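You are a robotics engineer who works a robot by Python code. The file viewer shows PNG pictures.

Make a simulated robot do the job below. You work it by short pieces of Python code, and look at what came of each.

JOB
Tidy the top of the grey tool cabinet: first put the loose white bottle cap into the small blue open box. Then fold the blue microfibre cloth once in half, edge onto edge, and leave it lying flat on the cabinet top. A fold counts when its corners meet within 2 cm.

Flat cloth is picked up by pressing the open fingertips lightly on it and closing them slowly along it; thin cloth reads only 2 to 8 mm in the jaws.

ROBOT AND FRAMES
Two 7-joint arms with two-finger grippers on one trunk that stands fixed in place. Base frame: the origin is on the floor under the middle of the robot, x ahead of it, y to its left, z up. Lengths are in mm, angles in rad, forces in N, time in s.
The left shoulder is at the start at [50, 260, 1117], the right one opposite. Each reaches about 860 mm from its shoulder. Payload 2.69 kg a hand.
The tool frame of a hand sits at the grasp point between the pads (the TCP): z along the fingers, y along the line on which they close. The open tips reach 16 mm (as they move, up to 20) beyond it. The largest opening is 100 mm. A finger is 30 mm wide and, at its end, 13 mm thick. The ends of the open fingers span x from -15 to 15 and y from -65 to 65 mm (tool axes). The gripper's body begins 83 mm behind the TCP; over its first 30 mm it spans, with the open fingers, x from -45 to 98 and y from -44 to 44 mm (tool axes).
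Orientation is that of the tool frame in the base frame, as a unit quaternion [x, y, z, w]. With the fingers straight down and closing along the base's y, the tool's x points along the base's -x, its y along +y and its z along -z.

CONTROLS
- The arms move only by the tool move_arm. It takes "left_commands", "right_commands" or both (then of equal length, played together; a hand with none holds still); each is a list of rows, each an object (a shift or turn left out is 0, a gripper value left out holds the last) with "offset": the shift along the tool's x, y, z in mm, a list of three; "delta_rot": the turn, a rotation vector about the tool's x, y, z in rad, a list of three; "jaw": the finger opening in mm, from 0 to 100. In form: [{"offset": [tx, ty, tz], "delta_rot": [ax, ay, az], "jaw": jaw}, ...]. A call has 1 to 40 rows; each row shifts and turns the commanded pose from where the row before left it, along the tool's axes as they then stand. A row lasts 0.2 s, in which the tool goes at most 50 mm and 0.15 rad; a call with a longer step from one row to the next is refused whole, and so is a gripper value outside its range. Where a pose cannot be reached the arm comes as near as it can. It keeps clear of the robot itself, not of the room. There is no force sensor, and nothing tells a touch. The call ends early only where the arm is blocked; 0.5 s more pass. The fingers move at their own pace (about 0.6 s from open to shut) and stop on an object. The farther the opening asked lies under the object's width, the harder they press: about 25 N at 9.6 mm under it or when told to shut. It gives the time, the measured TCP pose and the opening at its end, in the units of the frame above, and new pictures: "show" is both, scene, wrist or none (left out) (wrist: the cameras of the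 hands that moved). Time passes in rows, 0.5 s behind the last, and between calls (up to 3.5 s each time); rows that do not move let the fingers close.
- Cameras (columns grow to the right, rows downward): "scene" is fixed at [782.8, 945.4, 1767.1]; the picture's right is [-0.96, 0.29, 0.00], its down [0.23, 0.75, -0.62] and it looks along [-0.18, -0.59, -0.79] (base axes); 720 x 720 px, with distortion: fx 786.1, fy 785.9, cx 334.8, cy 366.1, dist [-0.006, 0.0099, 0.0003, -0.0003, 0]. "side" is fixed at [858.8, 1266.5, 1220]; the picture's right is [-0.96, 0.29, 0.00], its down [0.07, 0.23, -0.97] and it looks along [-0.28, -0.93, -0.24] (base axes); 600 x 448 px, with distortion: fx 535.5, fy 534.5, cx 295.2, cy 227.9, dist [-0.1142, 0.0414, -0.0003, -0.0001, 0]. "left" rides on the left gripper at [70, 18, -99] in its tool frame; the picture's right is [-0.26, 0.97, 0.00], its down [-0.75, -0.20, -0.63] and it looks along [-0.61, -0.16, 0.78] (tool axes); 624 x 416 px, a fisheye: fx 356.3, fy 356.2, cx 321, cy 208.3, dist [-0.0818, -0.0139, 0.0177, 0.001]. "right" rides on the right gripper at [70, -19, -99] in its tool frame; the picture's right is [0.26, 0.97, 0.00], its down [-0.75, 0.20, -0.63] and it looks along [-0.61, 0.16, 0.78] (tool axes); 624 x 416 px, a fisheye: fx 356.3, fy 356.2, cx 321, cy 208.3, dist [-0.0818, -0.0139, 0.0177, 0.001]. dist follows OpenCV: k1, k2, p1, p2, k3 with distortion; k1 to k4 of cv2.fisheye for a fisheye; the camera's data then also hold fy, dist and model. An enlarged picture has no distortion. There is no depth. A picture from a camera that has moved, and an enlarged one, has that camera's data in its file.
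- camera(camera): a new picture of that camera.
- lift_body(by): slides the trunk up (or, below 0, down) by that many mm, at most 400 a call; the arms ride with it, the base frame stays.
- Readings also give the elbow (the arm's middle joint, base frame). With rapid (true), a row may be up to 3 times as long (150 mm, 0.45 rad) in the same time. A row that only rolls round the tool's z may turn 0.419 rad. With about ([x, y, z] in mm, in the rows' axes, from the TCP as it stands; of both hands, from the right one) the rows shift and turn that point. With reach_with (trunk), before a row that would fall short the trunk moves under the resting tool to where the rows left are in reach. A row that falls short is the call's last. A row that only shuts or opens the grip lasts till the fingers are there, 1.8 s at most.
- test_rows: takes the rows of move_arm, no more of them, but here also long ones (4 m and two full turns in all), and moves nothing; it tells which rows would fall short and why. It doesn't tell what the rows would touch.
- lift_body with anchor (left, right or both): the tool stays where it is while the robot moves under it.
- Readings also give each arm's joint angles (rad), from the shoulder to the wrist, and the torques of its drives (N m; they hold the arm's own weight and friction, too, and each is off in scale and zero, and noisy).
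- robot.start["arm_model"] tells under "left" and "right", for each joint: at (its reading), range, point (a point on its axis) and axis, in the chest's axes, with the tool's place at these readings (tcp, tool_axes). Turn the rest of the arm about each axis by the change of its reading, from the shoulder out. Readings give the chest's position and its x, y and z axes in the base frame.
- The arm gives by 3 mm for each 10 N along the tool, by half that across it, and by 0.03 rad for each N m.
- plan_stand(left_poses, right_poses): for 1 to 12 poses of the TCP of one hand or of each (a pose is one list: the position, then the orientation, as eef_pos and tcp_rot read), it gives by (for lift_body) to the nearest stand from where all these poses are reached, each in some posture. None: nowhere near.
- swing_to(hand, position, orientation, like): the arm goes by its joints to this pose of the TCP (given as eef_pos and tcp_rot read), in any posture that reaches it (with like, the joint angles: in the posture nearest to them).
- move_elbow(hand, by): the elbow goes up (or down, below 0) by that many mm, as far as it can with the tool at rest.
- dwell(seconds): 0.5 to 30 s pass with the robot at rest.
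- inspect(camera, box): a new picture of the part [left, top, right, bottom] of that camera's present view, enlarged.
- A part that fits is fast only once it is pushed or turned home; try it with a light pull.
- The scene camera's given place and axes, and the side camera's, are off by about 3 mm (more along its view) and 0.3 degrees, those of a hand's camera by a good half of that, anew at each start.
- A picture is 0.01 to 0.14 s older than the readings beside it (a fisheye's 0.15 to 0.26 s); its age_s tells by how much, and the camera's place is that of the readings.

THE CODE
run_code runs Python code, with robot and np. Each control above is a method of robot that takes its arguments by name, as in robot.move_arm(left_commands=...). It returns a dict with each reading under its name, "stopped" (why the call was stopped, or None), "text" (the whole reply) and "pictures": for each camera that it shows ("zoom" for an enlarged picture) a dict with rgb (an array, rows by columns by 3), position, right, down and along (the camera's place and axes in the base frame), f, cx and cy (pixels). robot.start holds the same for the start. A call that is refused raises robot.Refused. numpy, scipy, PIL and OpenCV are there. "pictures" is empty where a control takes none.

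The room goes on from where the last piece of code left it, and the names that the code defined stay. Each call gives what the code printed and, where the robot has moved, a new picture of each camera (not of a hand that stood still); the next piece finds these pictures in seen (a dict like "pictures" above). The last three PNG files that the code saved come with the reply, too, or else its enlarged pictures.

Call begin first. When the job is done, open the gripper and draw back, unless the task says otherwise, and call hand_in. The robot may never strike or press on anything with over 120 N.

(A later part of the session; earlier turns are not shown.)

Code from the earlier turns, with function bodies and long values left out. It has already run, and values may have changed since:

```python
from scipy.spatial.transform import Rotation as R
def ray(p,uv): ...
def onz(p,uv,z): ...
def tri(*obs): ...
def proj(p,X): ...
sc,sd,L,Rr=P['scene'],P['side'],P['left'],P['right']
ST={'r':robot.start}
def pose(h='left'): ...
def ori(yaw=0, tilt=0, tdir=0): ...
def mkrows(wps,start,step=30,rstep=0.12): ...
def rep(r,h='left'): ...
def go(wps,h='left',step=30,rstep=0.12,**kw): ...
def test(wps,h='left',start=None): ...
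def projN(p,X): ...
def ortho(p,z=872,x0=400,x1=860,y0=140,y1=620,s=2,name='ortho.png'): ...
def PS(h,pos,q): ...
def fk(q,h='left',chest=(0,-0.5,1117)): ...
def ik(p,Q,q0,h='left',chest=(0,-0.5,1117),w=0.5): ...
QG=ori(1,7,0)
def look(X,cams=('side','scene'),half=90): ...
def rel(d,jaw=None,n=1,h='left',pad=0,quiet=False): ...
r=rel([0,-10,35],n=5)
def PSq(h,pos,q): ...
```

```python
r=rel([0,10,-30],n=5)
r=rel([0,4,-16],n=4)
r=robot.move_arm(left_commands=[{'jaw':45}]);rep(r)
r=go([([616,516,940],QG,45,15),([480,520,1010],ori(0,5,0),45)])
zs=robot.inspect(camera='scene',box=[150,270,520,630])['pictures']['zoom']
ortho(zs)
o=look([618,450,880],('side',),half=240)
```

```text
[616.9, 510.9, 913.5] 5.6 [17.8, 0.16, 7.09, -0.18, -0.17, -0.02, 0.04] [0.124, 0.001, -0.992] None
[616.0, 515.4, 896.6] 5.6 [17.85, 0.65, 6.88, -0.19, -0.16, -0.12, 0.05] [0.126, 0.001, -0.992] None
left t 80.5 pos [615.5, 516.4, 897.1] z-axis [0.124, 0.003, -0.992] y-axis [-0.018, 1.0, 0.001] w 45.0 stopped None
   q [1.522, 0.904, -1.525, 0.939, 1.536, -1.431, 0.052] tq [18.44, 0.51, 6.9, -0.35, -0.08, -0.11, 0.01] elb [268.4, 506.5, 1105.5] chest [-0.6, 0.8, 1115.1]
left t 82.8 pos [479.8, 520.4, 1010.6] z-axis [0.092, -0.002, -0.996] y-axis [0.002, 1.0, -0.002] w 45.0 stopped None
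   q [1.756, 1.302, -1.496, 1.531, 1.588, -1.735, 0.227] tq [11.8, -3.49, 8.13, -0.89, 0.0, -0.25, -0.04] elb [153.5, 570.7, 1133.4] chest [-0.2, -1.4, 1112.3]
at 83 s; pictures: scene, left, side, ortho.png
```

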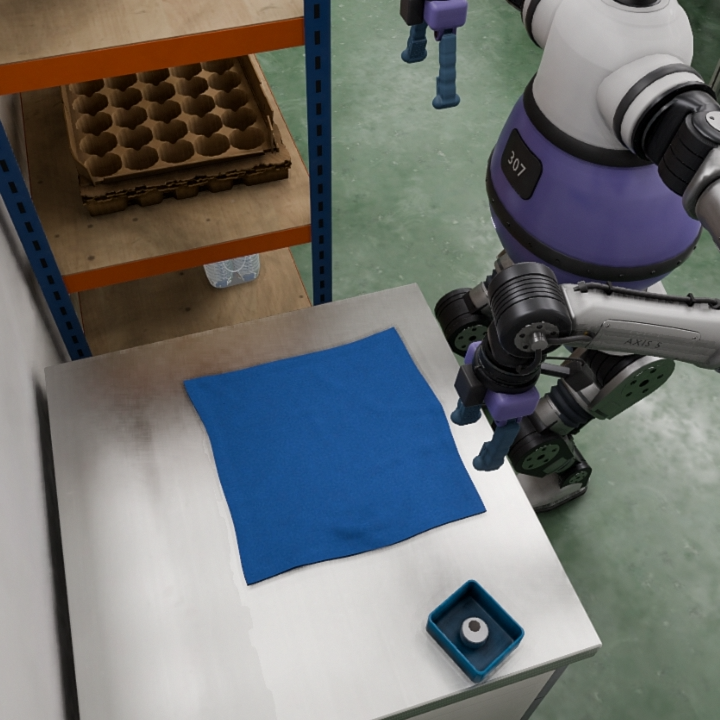

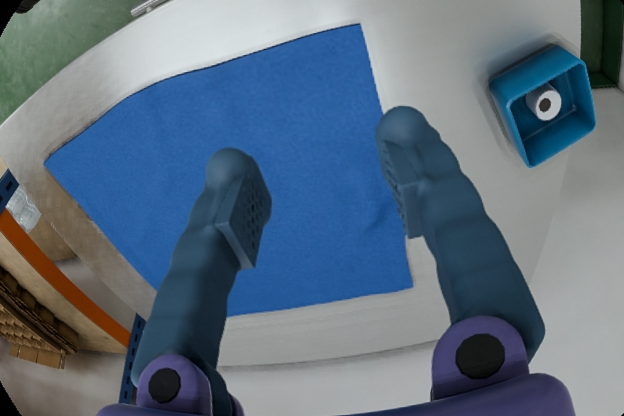

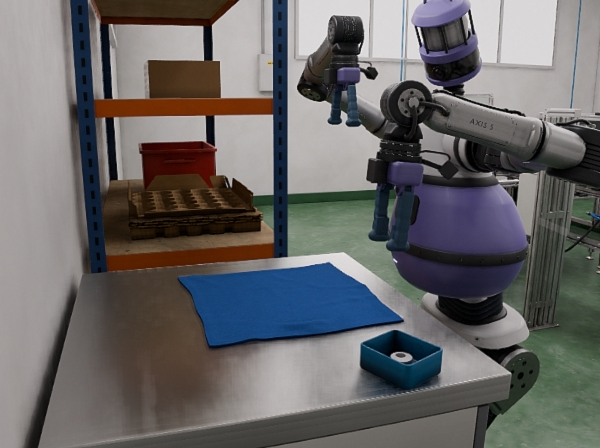

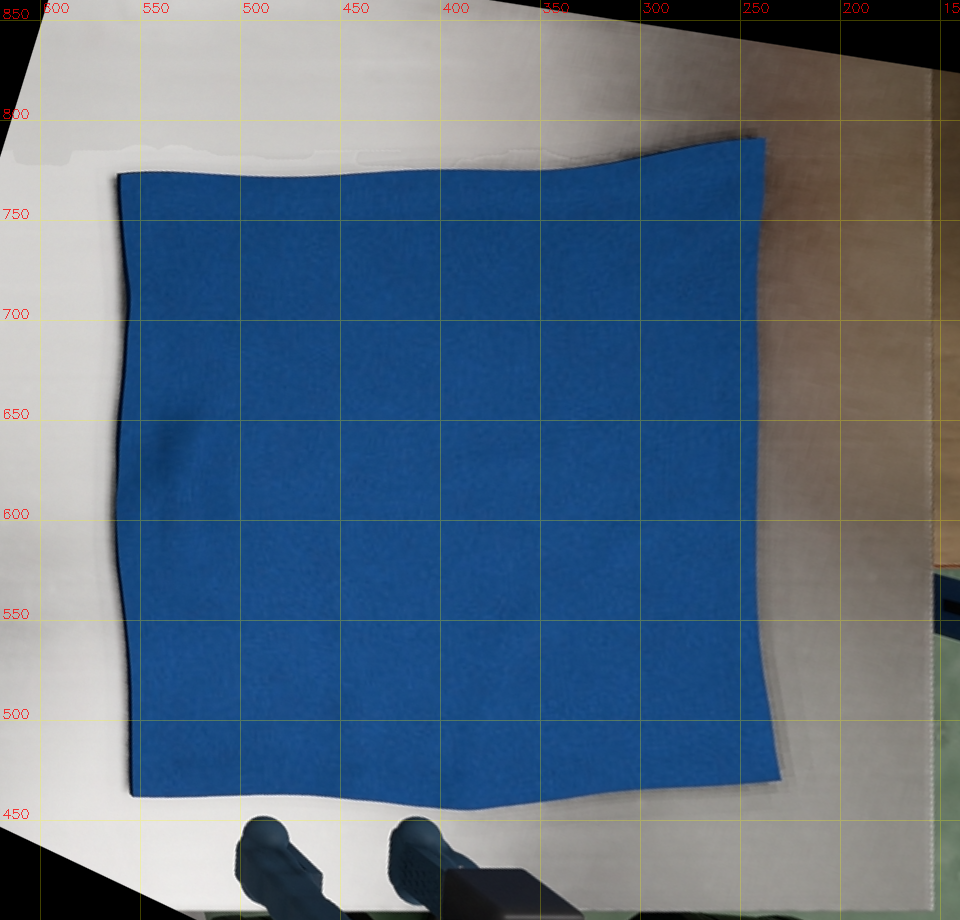

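```python
zp=robot.inspect(camera='scene',box=[250,0,400,330])['pictures']['zoom']
print('post',tri((sc,(331,150)),(sd,(288,190))),tri((sc,(331,20)),(sd,(287,100))))
def oriX(tx,ty,roll):
    # closing along base x; roll=+90: camera toward -y, -90: camera toward +y; tx leans the fingers to +x, ty to +y
    return R.from_euler('y',-tx,degrees=True)*R.from_euler('x',ty,degrees=True)*ori(roll)
def clear(pts,tcp):
    c=np.array([480,-52]); best=1e9
    for a,b in [(pts[1],pts[3]),(pts[3],pts[5]),(pts[5],tcp)]:
        for s in np.linspace(0,1,30):
            x=a+(b-a)*s; d=np.hypot(max(c[0]-x[0],0),max(x[1]-c[1],0)); best=min(best,d)
    return best
qr=np.array(ST['r']['right_joint angles'])
for pos,tx,ty in [((501,252,893),0,30),((501,252,893),0,40),((456,190,893),0,10),((456,190,893),0,25),((340,190,980),0,25),((430,190,1020),0,25),((572,190,905),10,25),((572,190,905),20,25),((572,190,905),15,35),((590,190,905),25,25)]:
    Q=oriX(tx,ty,90)
    q,e=ik(np.array(pos,float),Q,qr,'right')
    a,b,pts=fk(q,'right')
    print(pos,tx,ty,round(e,1),np.round(q,2).tolist(),'elb',pts[3],'clear',round(clear(pts,a)),PSq('right',pos,Q))
print(oriX(0,25,90).apply([[1,0,0],[0,1,0],[0,0,1]]))
```

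```text
post (array([475.1, -69.3, 980.7]), [1.7, 1.7]) (array([ 482.8,  -45.2, 1213.1]), [0.5, 0.5])
(501, 252, 893) 0 30 80.3 [1.7, -0.22, -1.9, 1.3, -1.57, 0.69, -2.97] elb [ 366.4 -170.6 1150.6] clear 92 0.0
(501, 252, 893) 0 40 70.2 [1.7, -0.17, -1.97, 1.35, -1.57, 0.46, -2.97] elb [ 370.3 -186.1 1151.5] clear 82 0.0
(456, 190, 893) 0 10 68.1 [1.68, -0.2, -1.77, 1.39, -1.57, 1.17, -2.97] elb [ 368.3 -176.4 1147.3] clear 103 0.0
(456, 190, 893) 0 25 54.7 [1.71, -0.09, -1.86, 1.51, -1.57, 0.83, -2.97] elb [ 374.5 -212.1 1158. ] clear 92 0.0
(340, 190, 980) 0 25 0.0 [1.64, -0.08, -1.49, 1.66, -1.57, 1.21, -2.95] elb [ 376.4 -214.2 1141.9] clear 104 0.0
(430, 190, 1020) 0 25 49.7 [1.69, -0.06, -1.45, 1.54, -1.57, 1.24, -2.97] elb [ 375.5 -220.9 1159.7] clear 101 100.0
(572, 190, 905) 10 25 87.0 [1.87, -0.18, -2.13, 1.34, -1.57, 0.55, -2.97] elb [ 360.9 -185.8 1201.1] clear 70 0.0
(572, 190, 905) 20 25 55.1 [1.95, -0.25, -2.26, 1.31, -1.57, 0.45, -2.97] elb [ 348.4 -163.  1220.9] clear 78 0.0
(572, 190, 905) 15 35 62.1 [1.92, -0.18, -2.27, 1.35, -1.57, 0.25, -2.97] elb [ 357.1 -186.  1214.4] clear 58 0.0
(590, 190, 905) 25 25 47.0 [1.97, -0.3, -2.34, 1.26, -1.57, 0.38, -2.97] elb [ 342.4 -148.9 1223.6] clear 77 0.0
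[[-0.  -0.9 -0.4]
 [-1.   0.   0. ]
 [ 0.   0.4 -0.9]]
at 83 s; pictures: scene, side, 180_zoom.png
```

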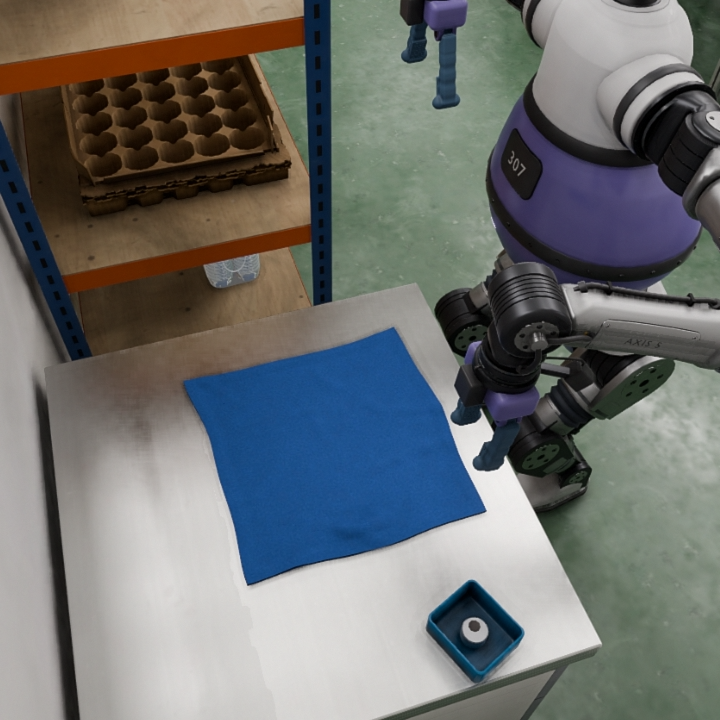

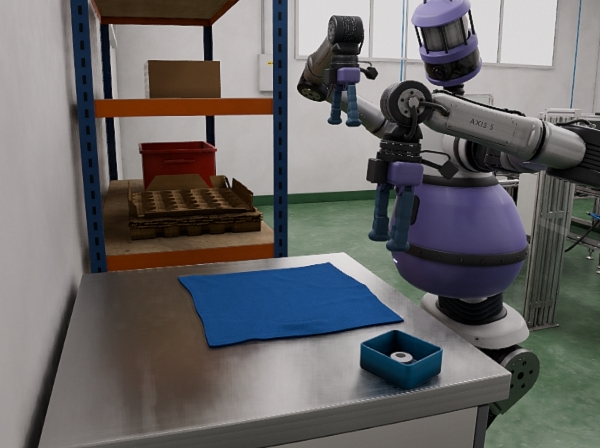

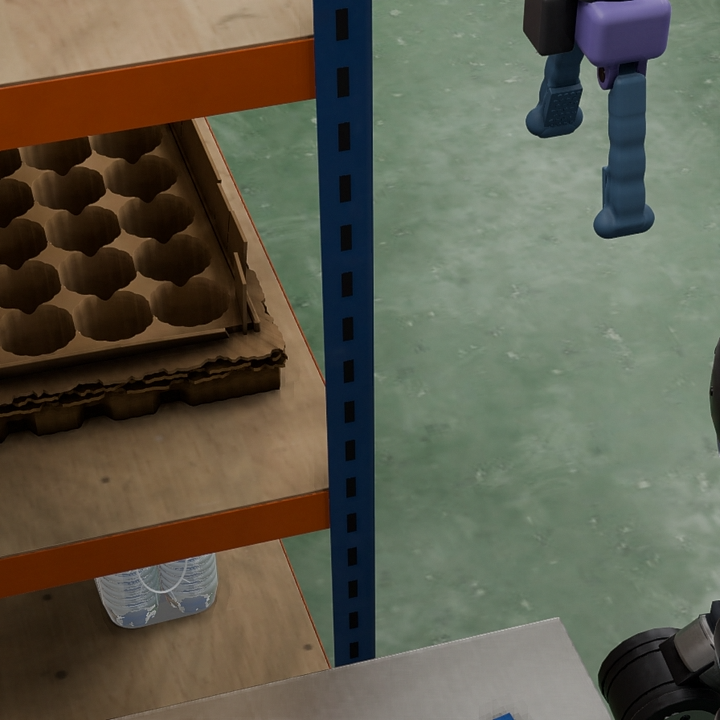

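```python
for pos,tx,ty in [((501,252,893),0,25),((501,252,893),0,30),((501,252,893),0,40),((456,190,893),0,0),((456,190,893),0,10),((456,190,893),0,20),((340,190,980),0,15),((430,190,1020),0,15),((572,190,905),10,15),((572,190,905),20,15),((572,190,905),30,15),((572,190,905),20,25),((572,190,905),30,25),((590,190,905),30,20)]:
    Q=oriX(tx,ty,-90)
    q,e=ik(np.array(pos,float),Q,np.array([1.6,-0.3,-1.6,1.2,-1.3,1.0,-0.1]),'right')
    a,b,pts=fk(q,'right')
    print(pos,tx,ty,round(e,1),np.round(q,2).tolist(),'elb',pts[3],'wr',pts[5],'clear',round(clear(pts,a)),PSq('right',pos,Q))
```

```text
(501, 252, 893) 0 25 4.0 [1.49, -0.37, -1.57, 0.77, -1.46, 1.13, -0.47] elb [ 349.2 -122.  1091.3] wr [ 498.7  161.3 1078.4] clear 83 None
(501, 252, 893) 0 30 0.0 [1.51, -0.33, -1.65, 0.83, -1.34, 1.02, -0.49] elb [ 355.2 -134.9 1096.6] wr [ 501.   149.5 1070.5] clear 73 0.0
(501, 252, 893) 0 40 0.0 [1.44, -0.22, -1.61, 0.97, -1.35, 0.86, -0.51] elb [ 365.1 -169.  1076.1] wr [ 501.   120.2 1050. ] clear 54 0.0
(456, 190, 893) 0 0 7.4 [1.52, -0.37, -1.57, 0.93, -1.62, 1.54, -0.27] elb [ 349.9 -122.  1102.9] wr [ 453.1  181.5 1098.1] clear 101 0.0
(456, 190, 893) 0 10 0.0 [1.66, -0.29, -1.77, 1.06, -1.35, 1.25, -0.25] elb [ 360.2 -148.3 1139.5] wr [ 456.   154.4 1094.9] clear 85 0.0
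(456, 190, 893) 0 20 0.0 [1.62, -0.17, -1.74, 1.21, -1.38, 1.08, -0.23] elb [ 371.9 -186.3 1130.2] wr [ 456.   119.9 1085.6] clear 69 0.0
(340, 190, 980) 0 15 0.0 [1.86, -0.18, -1.64, 1.53, -1.32, 1.21, 0.13] elb [ 358.6 -181.9 1206.1] wr [ 340.   136.9 1178. ] clear 121 0.0
(430, 190, 1020) 0 15 0.0 [1.84, -0.2, -1.59, 1.2, -1.25, 1.34, -0.17] elb [ 357.6 -175.  1203. ] wr [ 430.   136.9 1218. ] clear 91 100.0
(572, 190, 905) 10 15 0.0 [1.6, -0.37, -1.73, 0.64, -1.42, 1.18, -0.59] elb [ 350.3 -122.3 1122.9] wr [ 537.6  136.9 1100. ] clear 64 None
(572, 190, 905) 20 15 0.0 [1.67, -0.3, -1.85, 0.89, -1.54, 1.02, -0.38] elb [ 358.6 -144.2 1141.4] wr [ 504.3  136.9 1091.1] clear 66 0.0
(572, 190, 905) 30 15 0.0 [1.72, -0.28, -1.94, 1.06, -1.73, 0.92, -0.15] elb [ 359.7 -152.  1157.2] wr [ 473.   136.9 1076.5] clear 76 0.0
(572, 190, 905) 20 25 0.0 [1.63, -0.18, -1.8, 1.02, -1.56, 0.87, -0.39] elb [ 370.8 -181.5 1131.4] wr [ 508.5  103.4 1079.6] clear 42 0.0
(572, 190, 905) 30 25 0.0 [1.68, -0.16, -1.89, 1.16, -1.8, 0.77, -0.16] elb [ 371.5 -188.2 1144.6] wr [ 479.1  103.4 1065.9] clear 55 0.0
(590, 190, 905) 30 20 0.0 [1.68, -0.24, -1.91, 1.03, -1.72, 0.83, -0.24] elb [ 365.  -164.3 1146. ] wr [ 493.7  119.9 1071.8] clear 58 0.0
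at 83 s; pictures: scene, side
```

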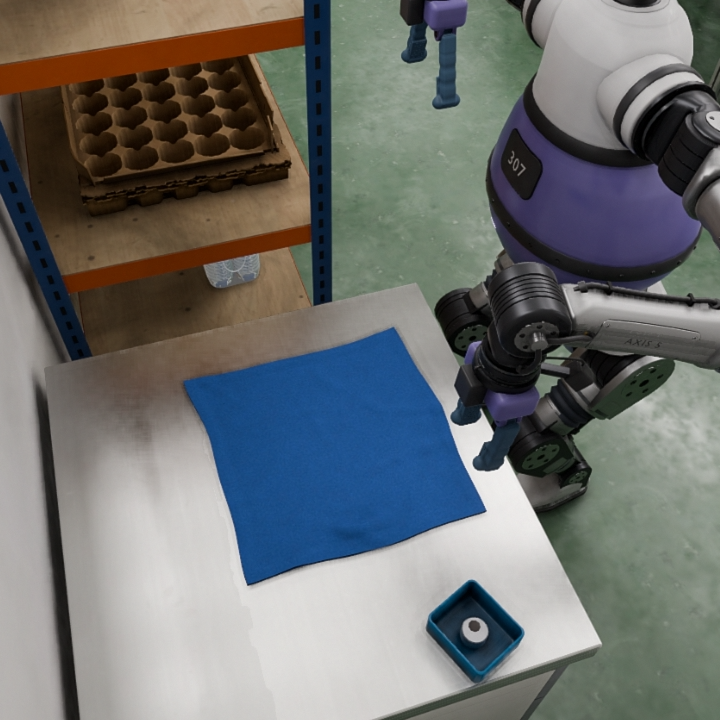

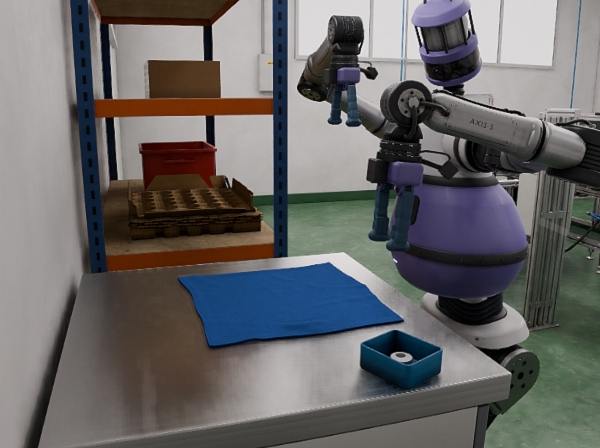

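```python
QD=ori(54,0,0)
test([([530,290,960],QD),([530,290,888],QD),([487,232,888],QD),([487,232,960],QD)])
r=go([([530,290,950],QD,80),([530,290,896],QD,80,12)])
for i in range(4): r=rel([0,0,-2])
```

```text
every row is in reach
left t 85.9 pos [529.3, 290.2, 894.8] z-axis [-0.006, -0.001, -1.0] y-axis [-0.806, 0.591, 0.004] w 80.0 stopped None
   q [1.559, 0.848, -1.595, 1.6, 1.566, -1.545, 1.691] tq [16.71, -0.06, 8.42, -0.31, -0.11, -0.17, 0.04] elb [284.4, 491.7, 1107.5] chest [-0.8, -0.8, 1113.9]
[529.2, 290.1, 893.9] 80.0 [16.32, -0.11, 8.23, -0.28, -0.08, -0.1, 0.01] [-0.006, -0.001, -1.0] None
[530.1, 289.5, 893.1] 80.0 [15.52, -0.25, 7.75, -0.27, -0.03, -0.07, 0.01] [-0.006, -0.001, -1.0] None
[530.1, 289.4, 892.7] 80.0 [14.2, -0.44, 7.08, -0.38, -0.06, 0.04, -0.01] [-0.004, -0.0, -1.0] None
[529.1, 291.1, 892.4] 79.8 [12.6, -0.88, 5.89, -0.57, 0.01, 0.17, -0.01] [-0.004, -0.0, -1.0] None
at 88 s; pictures: scene, left, side
```

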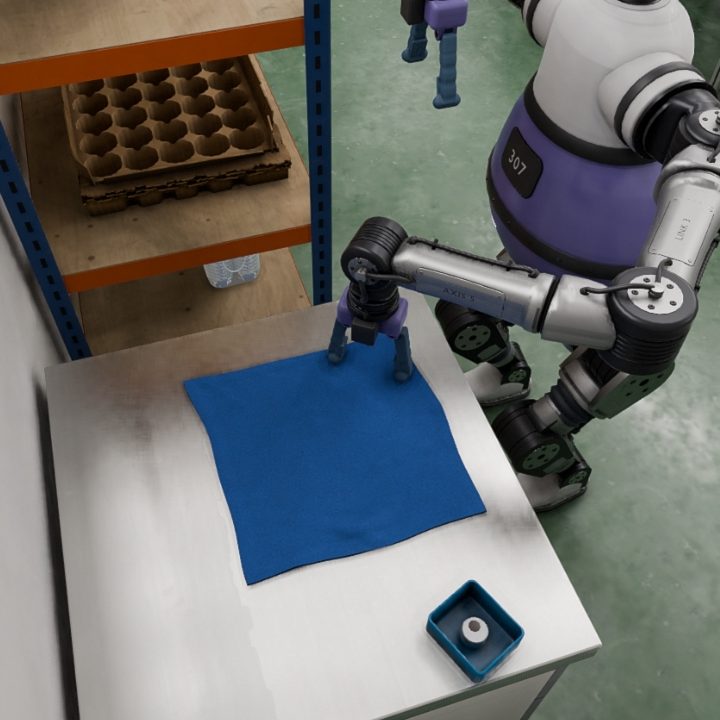

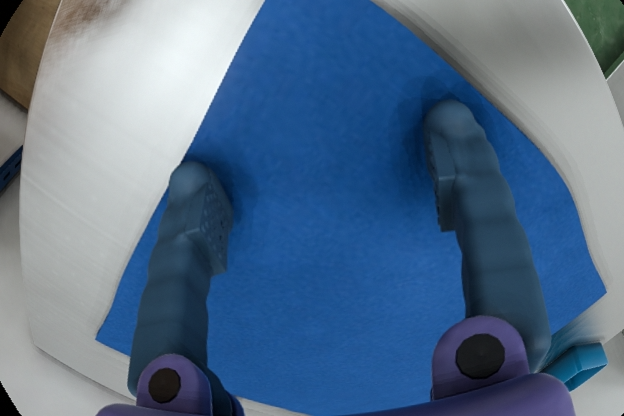

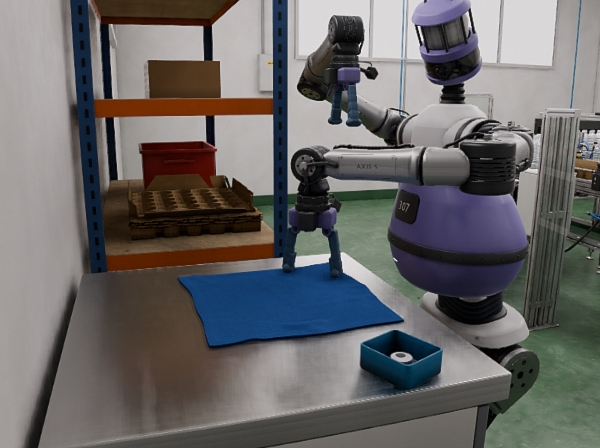

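```python
r=rel([0,0,1.5])
r=rel([-43,-57,0],n=12)
r=rel([0,0,40],n=4)
QL=oriX(0,0,-90)
test([([460,480,1000],ori(0)),([460,480,1000],QL),([455,480,890],QL)])
r=go([([400,500,1020],ori(0),45)])
zs=robot.inspect(camera='scene',box=[180,240,520,580])['pictures']['zoom']
ortho(zs,x0=380,x1=800,y0=130,y1=560)
```

```text
[529.1, 291.1, 892.7] 79.8 [14.67, -0.95, 6.86, -0.39, 0.07, -0.14, 0.03] [-0.004, -0.0, -1.0] None
[487.4, 233.7, 892.4] 79.8 [13.01, -1.61, 6.63, -0.27, 0.37, -0.23, 0.01] [-0.002, -0.001, -1.0] None
[486.8, 233.1, 927.7] 79.9 [16.8, -0.96, 8.72, -1.08, 0.04, -0.32, -0.04] [-0.01, 0.002, -1.0] None
every row is in reach
left t 94.7 pos [399.2, 500.4, 1018.5] z-axis [0.006, -0.01, -1.0] y-axis [0.006, 1.0, -0.01] w 44.6 stopped None
   q [1.686, 1.464, -1.381, 1.789, 1.66, -1.857, 0.337] tq [9.46, -2.55, 7.85, -0.69, -0.14, -0.32, 0.05] elb [104.0, 581.2, 1131.6] chest [1.2, -0.5, 1119.3]
at 95 s; pictures: scene, left, side, ortho.png
```

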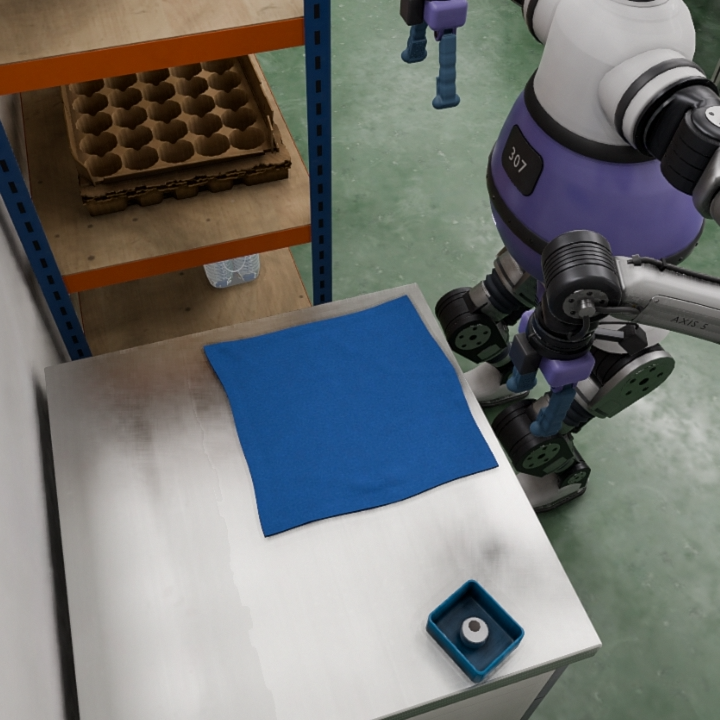

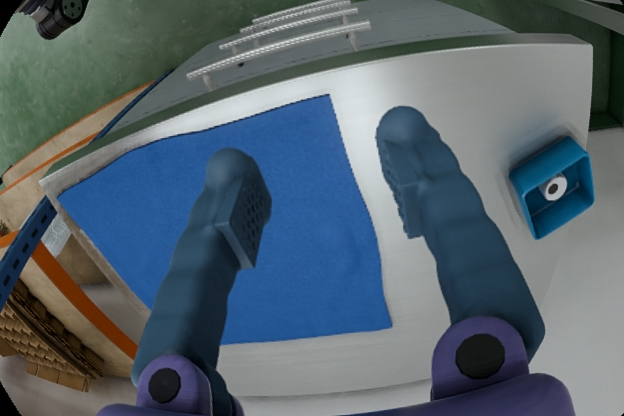

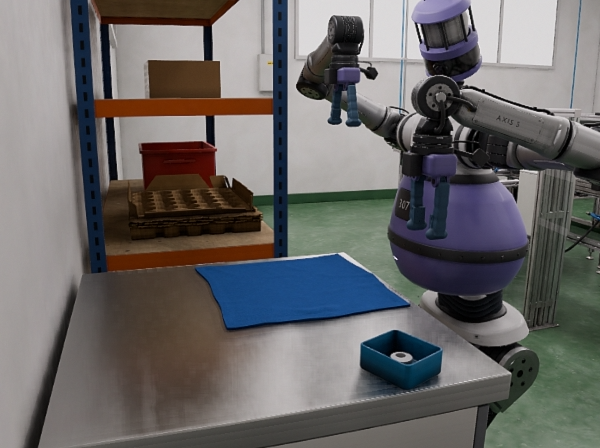

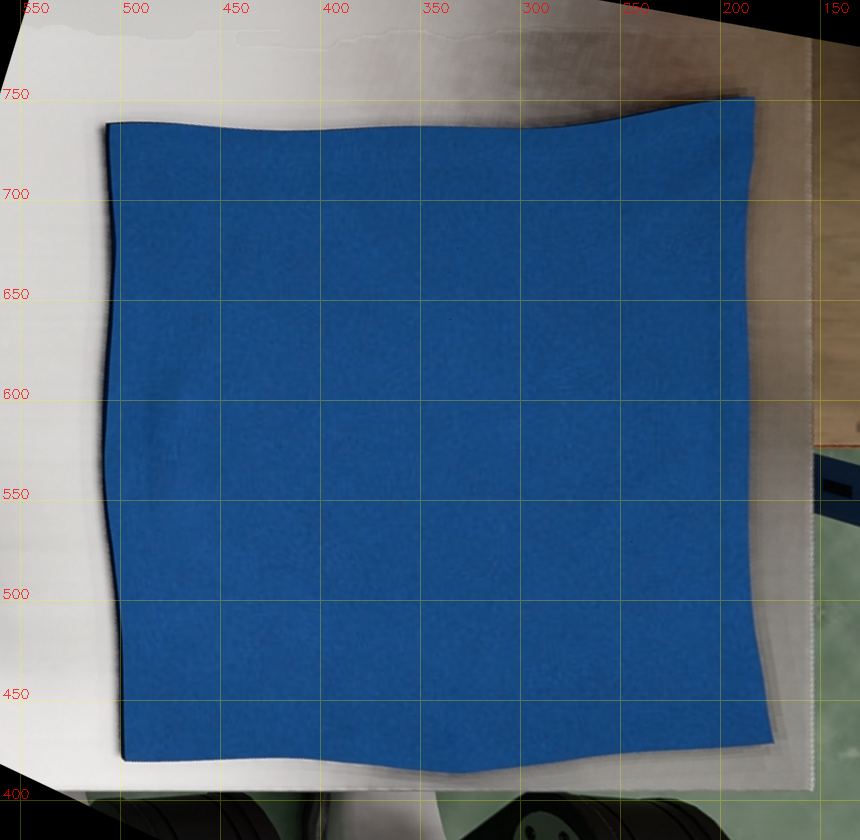

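```python
def rclear():
    r=ST['r'];a,b,pts=fk(r['right_joint angles'],'right',np.array(r['chest position']))
    c=np.array([480,-50]);best=1e9
    d=(pts[5]-pts[4]);d/=np.linalg.norm(d)
    for u,v in [(pts[1],pts[3]),(pts[4]-100*d,pts[5]),(pts[5],a)]:
        for s in np.linspace(0,1,40):
            x=u+(v-u)*s; best=min(best,np.hypot(max(c[0]-x[0],0),max(x[1]-c[1],0)))
    print('right axis-to-post',round(best),'elbow',pts[3],'wrist',pts[5]); return best
QR=oriX(0,8,-90)
test([([360,150,1060],QR),([400,190,980],QR),([458,192,940],QR),([458,192,888],QR)],'right')
r=go([([360,150,1060],QR,45)],'right');rclear()
r=go([([410,190,970],QR,45)],'right');rclear()
```

```text
every row is in reach
right t 97.8 pos [360.0, 150.0, 1060.4] z-axis [-0.003, 0.135, -0.991] y-axis [1.0, 0.002, -0.003] w 44.5 stopped None
   q [2.07, -0.129, -1.635, 1.454, -1.058, 1.372, -0.023] tq [13.31, 5.87, 7.23, -3.23, 0.06, -0.41, -0.19] elb [336.9, -199.0, 1272.3] chest [1.1, -0.5, 1119.5]
right axis-to-post 123 elbow [ 336.8 -198.2 1273.8] wrist [ 360.7  121.4 1263.7]
right t 99.1 pos [410.5, 188.3, 970.4] z-axis [0.001, 0.14, -0.99] y-axis [1.0, 0.004, 0.002] w 44.5 stopped None
   q [1.888, -0.276, -1.768, 1.218, -1.164, 1.283, -0.147] tq [15.43, 3.73, 7.04, -2.78, -0.02, -0.41, -0.1] elb [347.5, -151.5, 1213.9] chest [1.0, -0.5, 1119.5]
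right axis-to-post 98 elbow [ 348.9 -151.7 1213.1] wrist [ 410.5  160.4 1172.8]
at 99 s; pictures: scene, right, side
```

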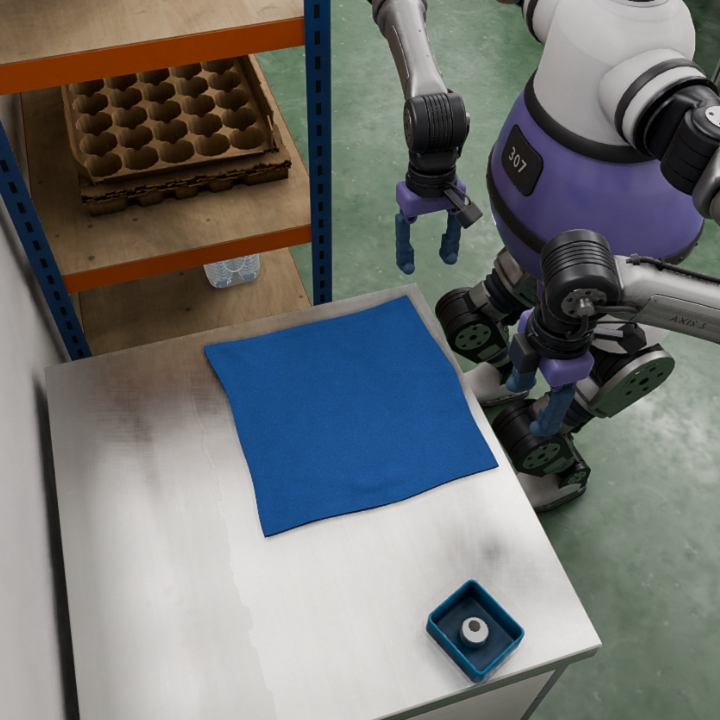

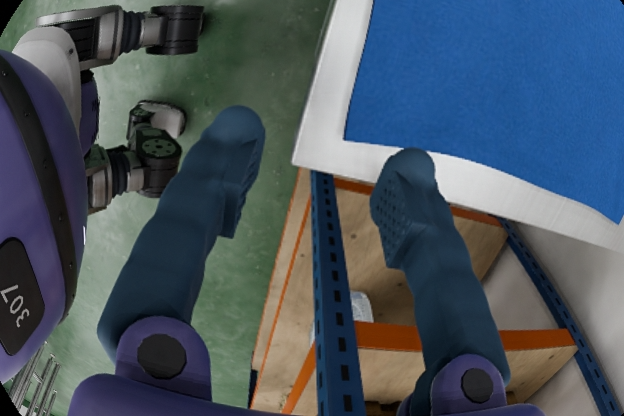

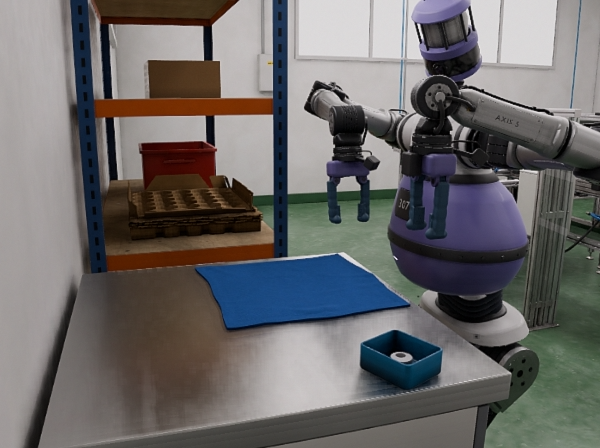

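```python
Rw=seen['right']
print('A',onz(Rw,(345,139),872),'D',onz(Rw,(620,222),872),'cab corner',onz(Rw,(293,162),868))
QL=oriX(0,0,-90)
r=go([([440,483,960],QL,45),([452,484,903],QL,45,14)],'left')
r=go([([458,194,940],QR,45),([459,194,903],QR,45,12)],'right');rclear()
a=robot.inspect(camera='left',box=[170,30,470,290])['pictures']['zoom']
b=robot.inspect(camera='right',box=[170,30,470,290])['pictures']['zoom']
```

```text
A [431.6 179.9 872. ] D [757.7 190.  872. ] cab corner [404.6 155.3 868. ]
left t 103.3 pos [453.1, 485.4, 903.9] z-axis [-0.004, 0.001, -1.0] y-axis [1.0, 0.001, -0.004] w 44.6 stopped None
   q [1.407, 1.333, -1.422, 1.686, 1.531, -1.567, -1.218] tq [11.93, 1.79, 8.53, -0.03, -0.15, -0.15, 0.05] elb [145.0, 576.5, 1110.2] chest [-0.5, -0.7, 1124.5]
right t 104.9 pos [458.4, 194.0, 902.2] z-axis [-0.001, 0.14, -0.99] y-axis [1.0, -0.004, -0.002] w 44.5 stopped None
   q [1.731, -0.342, -1.852, 0.998, -1.215, 1.244, -0.291] tq [15.98, 2.31, 6.34, -2.01, 0.03, -0.38, -0.08] elb [352.5, -131.7, 1161.1] chest [0.3, -0.5, 1116.9]
right axis-to-post 81 elbow [ 351.8 -131.7 1159.9] wrist [ 458.   165.7 1104.5]
at 105 s; pictures: scene, right, left, side, 227_zoom.png, 228_zoom.png
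```

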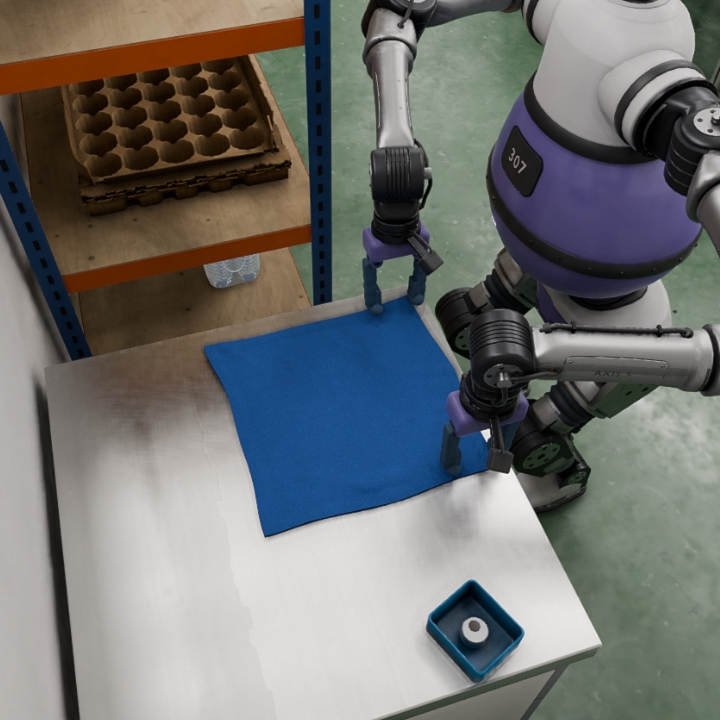

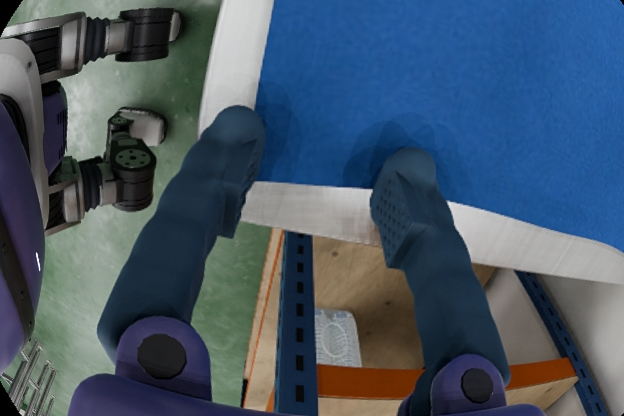

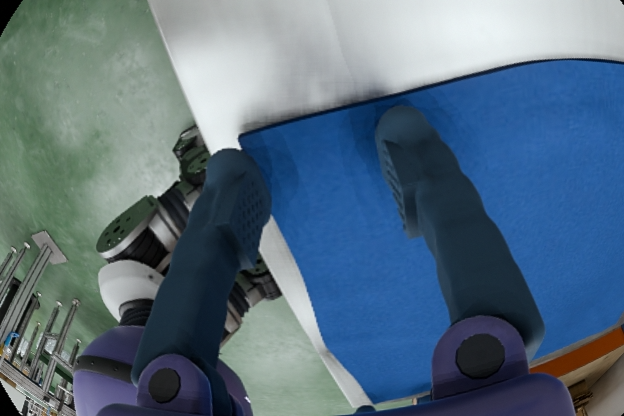

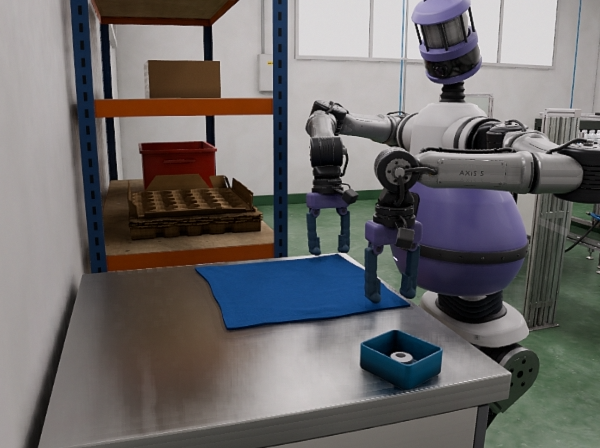

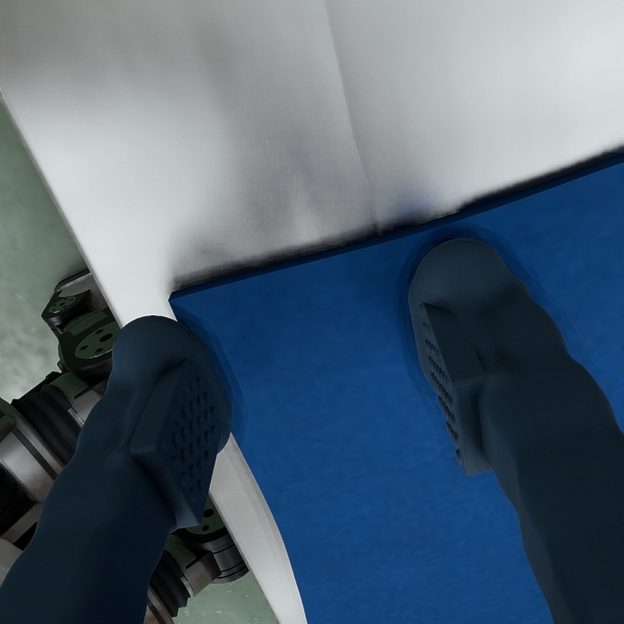

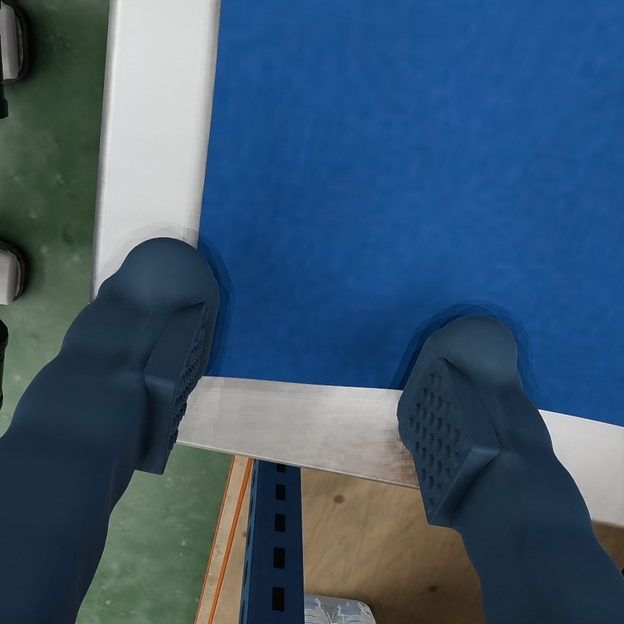

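```python
print('left:',[onz(a,u,873) for u in [(171,297),(430,228),(620,165),(232,435),(305,620)]])
print('right:',[onz(b,u,873) for u in [(198,240),(220,5),(205,376),(398,388),(540,410)]])
print(pose('left')[0],pose('right')[0])
```

```text
left: [array([422.5, 500.5, 873. ]), array([484.3, 501.6, 873. ]), array([523.9, 504.8, 873. ]), array([422. , 456.2, 873. ]), array([417.7, 362.4, 873. ])]
right: [array([427.6, 213. , 873. ]), array([424.8, 256.8, 873. ]), array([434.5, 179.8, 873. ]), array([483.3, 188. , 873. ]), array([522.6, 190.6, 873. ])]
[453.2 485.4 904.4] [458.4 194.  902.2]
at 105 s; pictures: none, as the robot has not moved
```

```python
def rel2(dl,dr,n=1,jaw=None,pad=0):
    cm={}
    for h,d in (('left',dl),('right',dr)):
        p,q=pose(h); row={'offset':[float(x) for x in q.inv().apply(np.array(d,float)/n)]}
        if jaw is not None: row['jaw']=jaw
        cm[h+'_commands']=[row]*n+[{}]*pad
    r=robot.move_arm(**cm); ST['r']=r
    for h in ('left','right'): print(h[0],r[h+'_eef_pos'],r[h+'_width'],r[h+'_joint torques'][:4],end=' | ')
    print(r['stopped']); return r
r=rel2([2.3,-1.5,-6],[2.6,7,-4],n=2)
for i in range(4): r=rel2([0,0,-2],[0,0,-2])
```

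```text
l [454.2, 484.8, 897.2] 44.6 [11.65, 1.98, 8.55, -0.05] | r [460.8, 202.2, 897.7] 44.5 [16.49, 2.84, 6.28, -1.83] | None
l [456.4, 483.7, 895.9] 44.6 [11.58, 1.43, 8.4, -0.1] | r [461.1, 201.7, 896.6] 44.5 [15.73, 2.21, 6.03, -2.11] | None
l [454.6, 484.5, 895.0] 44.6 [11.39, 1.34, 8.2, -0.36] | r [460.8, 201.1, 894.9] 44.5 [15.32, 1.96, 5.79, -1.96] | None
l [455.3, 484.2, 893.1] 44.6 [10.22, 1.81, 7.37, 0.01] | r [461.7, 201.1, 894.9] 44.5 [15.02, 1.84, 5.35, -1.78] | None
l [455.5, 484.3, 892.7] 44.4 [9.1, 1.08, 6.76, -0.13] | r [461.6, 201.1, 894.5] 44.5 [13.18, 1.74, 4.56, -1.56] | None
at 108 s; pictures: scene, right, left, side
```

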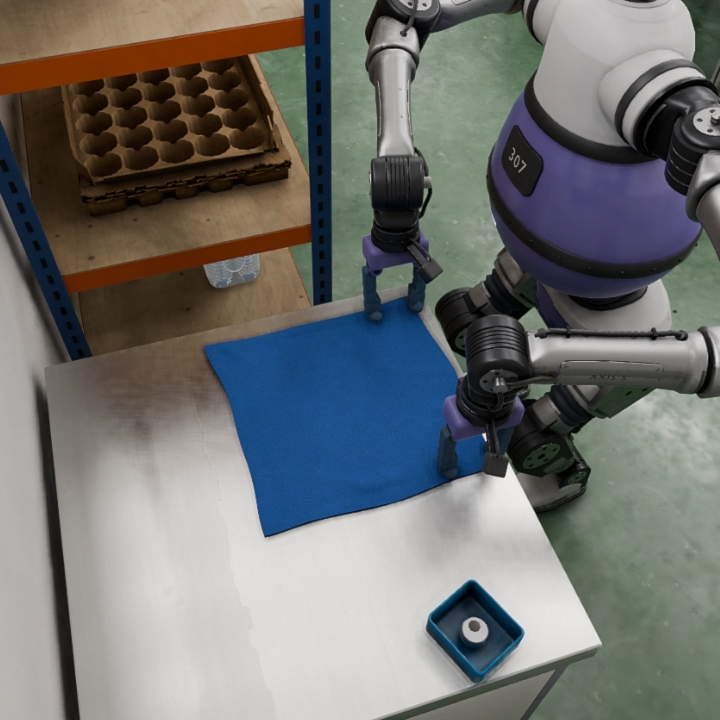

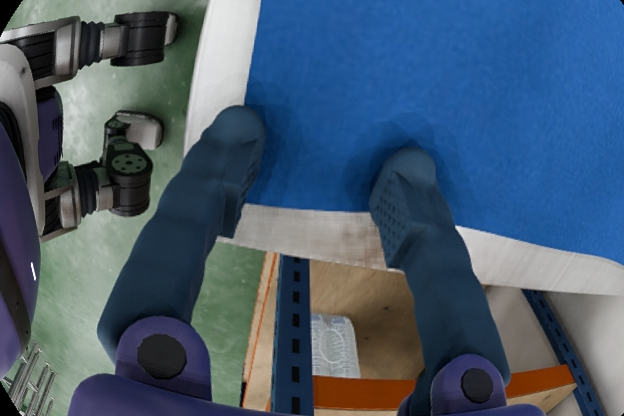

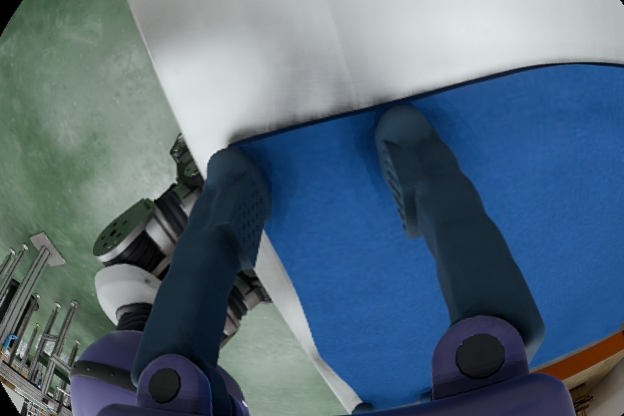

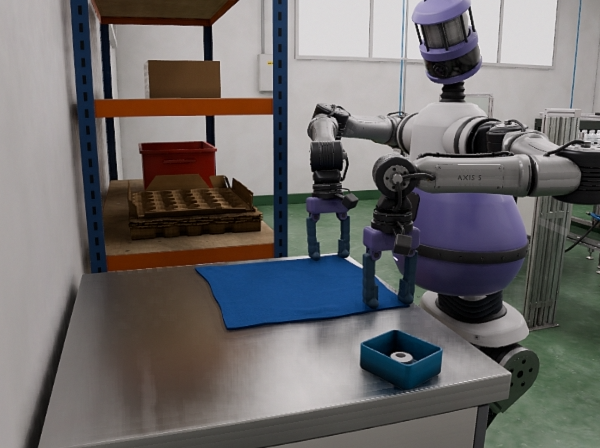

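```python
r=rel2([0,0,-1.5],[0,0,-1.2])
rows=[{'jaw':j} for j in (41,37,33,29,25,21,17,13,9,5,0)]
r=robot.move_arm(left_commands=rows,right_commands=rows);rep(r);rep(r,'right')
a=robot.inspect(camera='left',box=[170,30,470,290])['pictures']['zoom']
b=robot.inspect(camera='right',box=[170,30,470,290])['pictures']['zoom']
o=look([450,340,890],('side',),half=130)
```

```text
l [454.8, 484.8, 891.9] 44.4 [7.66, 0.62, 5.56, -0.34] | r [461.5, 201.0, 894.5] 44.5 [12.49, 1.57, 4.08, -1.49] | None
left t 158.7 pos [456.0, 484.3, 889.8] z-axis [0.003, 0.003, -1.0] y-axis [1.0, 0.003, 0.003] w 4.4 stopped None
   q [1.381, 1.326, -1.41, 1.681, 1.52, -1.55, -1.216] tq [10.11, 1.62, 7.08, -0.32, -0.04, -0.22, 0.0] elb [148.8, 575.3, 1102.0] chest [-1.4, 1.4, 1116.8]
right t 158.7 pos [460.3, 201.9, 890.7] z-axis [0.003, 0.141, -0.99] y-axis [1.0, -0.007, 0.002] w 5.6 stopped None
   q [1.703, -0.37, -1.864, 0.951, -1.227, 1.234, -0.304] tq [14.42, 2.11, 5.18, -1.67, 0.1, -0.1, -0.14] elb [351.1, -124.0, 1154.0] chest [-1.4, 1.4, 1116.8]
at 159 s; pictures: scene, right, left, side, 238_zoom.png, 239_zoom.png, 240_zoom.png
```

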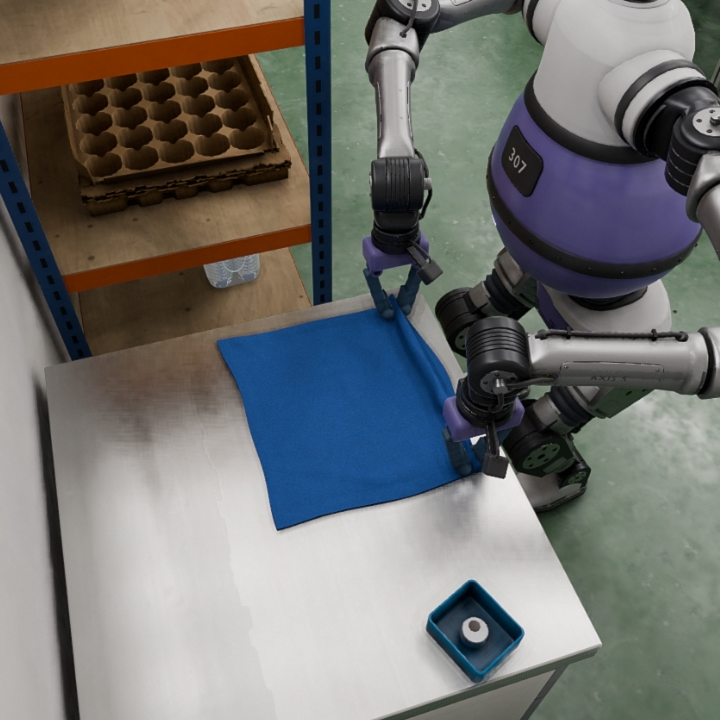

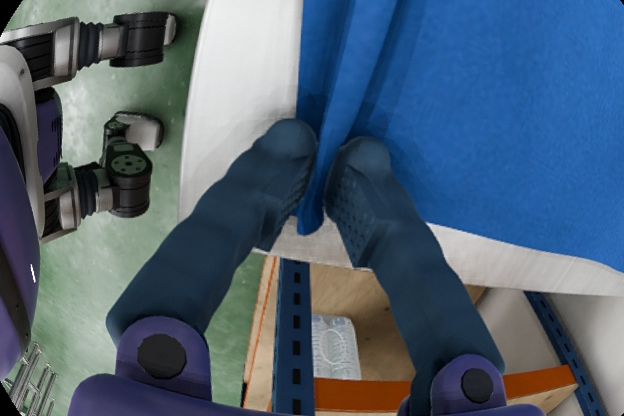

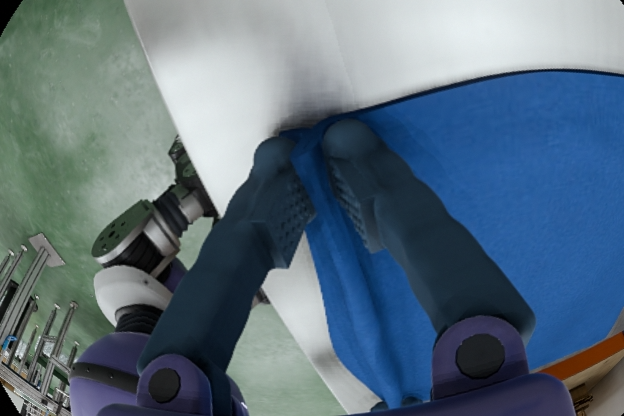

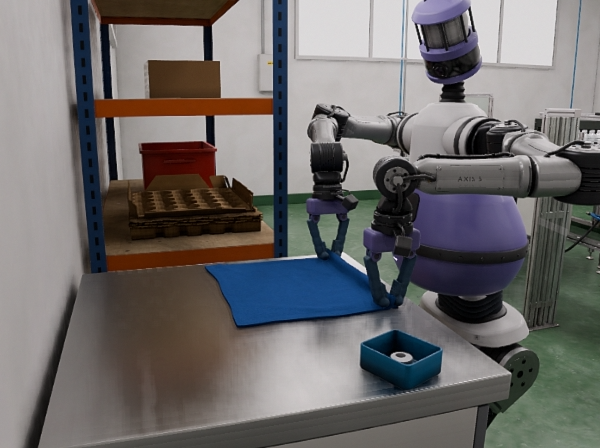

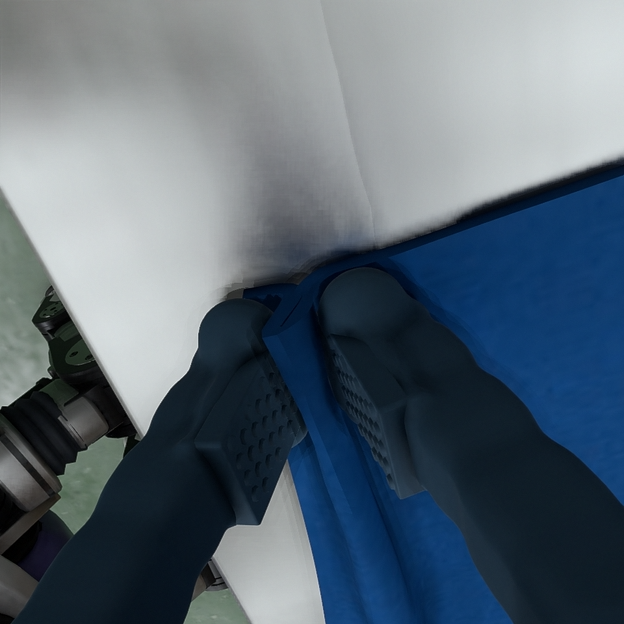

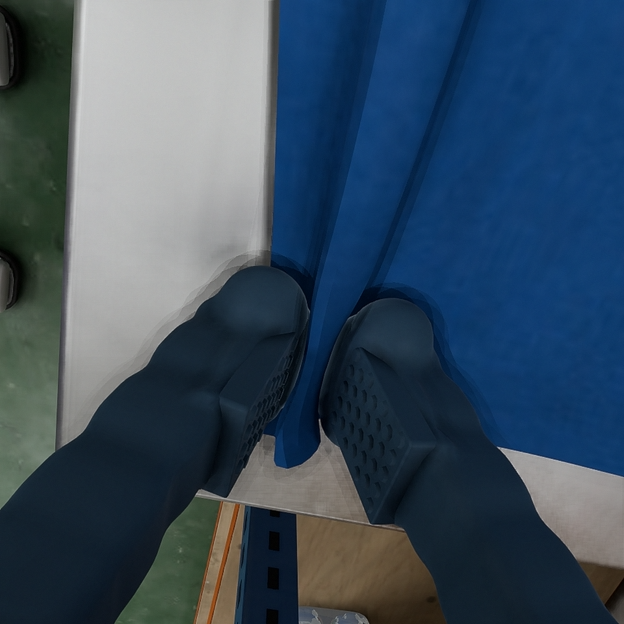

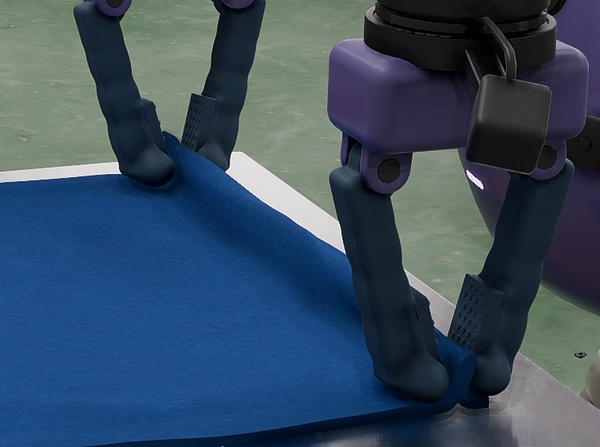

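```python
r=rel2([0,0,20],[0,0,20],n=4)
r=rel2([-60,0,50],[-60,0,50],n=10)
def corners(p,z=873):
    im=p['rgb'].astype(int); m=((im[...,2]-im[...,0]>45)&(im[...,2]>70)).astype(np.uint8)
    return m
zs=robot.inspect(camera='scene',box=[200,220,540,560])['pictures']['zoom']
ortho(zs,z=873,x0=340,x1=760,y0=130,y1=560)
```

```text
l [454.9, 483.8, 908.4] 4.4 [12.13, 1.26, 8.43, -0.69] | r [461.7, 202.2, 909.7] 5.6 [16.57, 3.18, 6.57, -2.36] | None
l [395.1, 483.1, 957.3] 4.4 [9.57, 1.43, 8.5, -1.08] | r [400.6, 201.8, 958.4] 5.6 [14.72, 4.56, 7.07, -2.83] | None
at 163 s; pictures: scene, right, left, side, ortho.png
```

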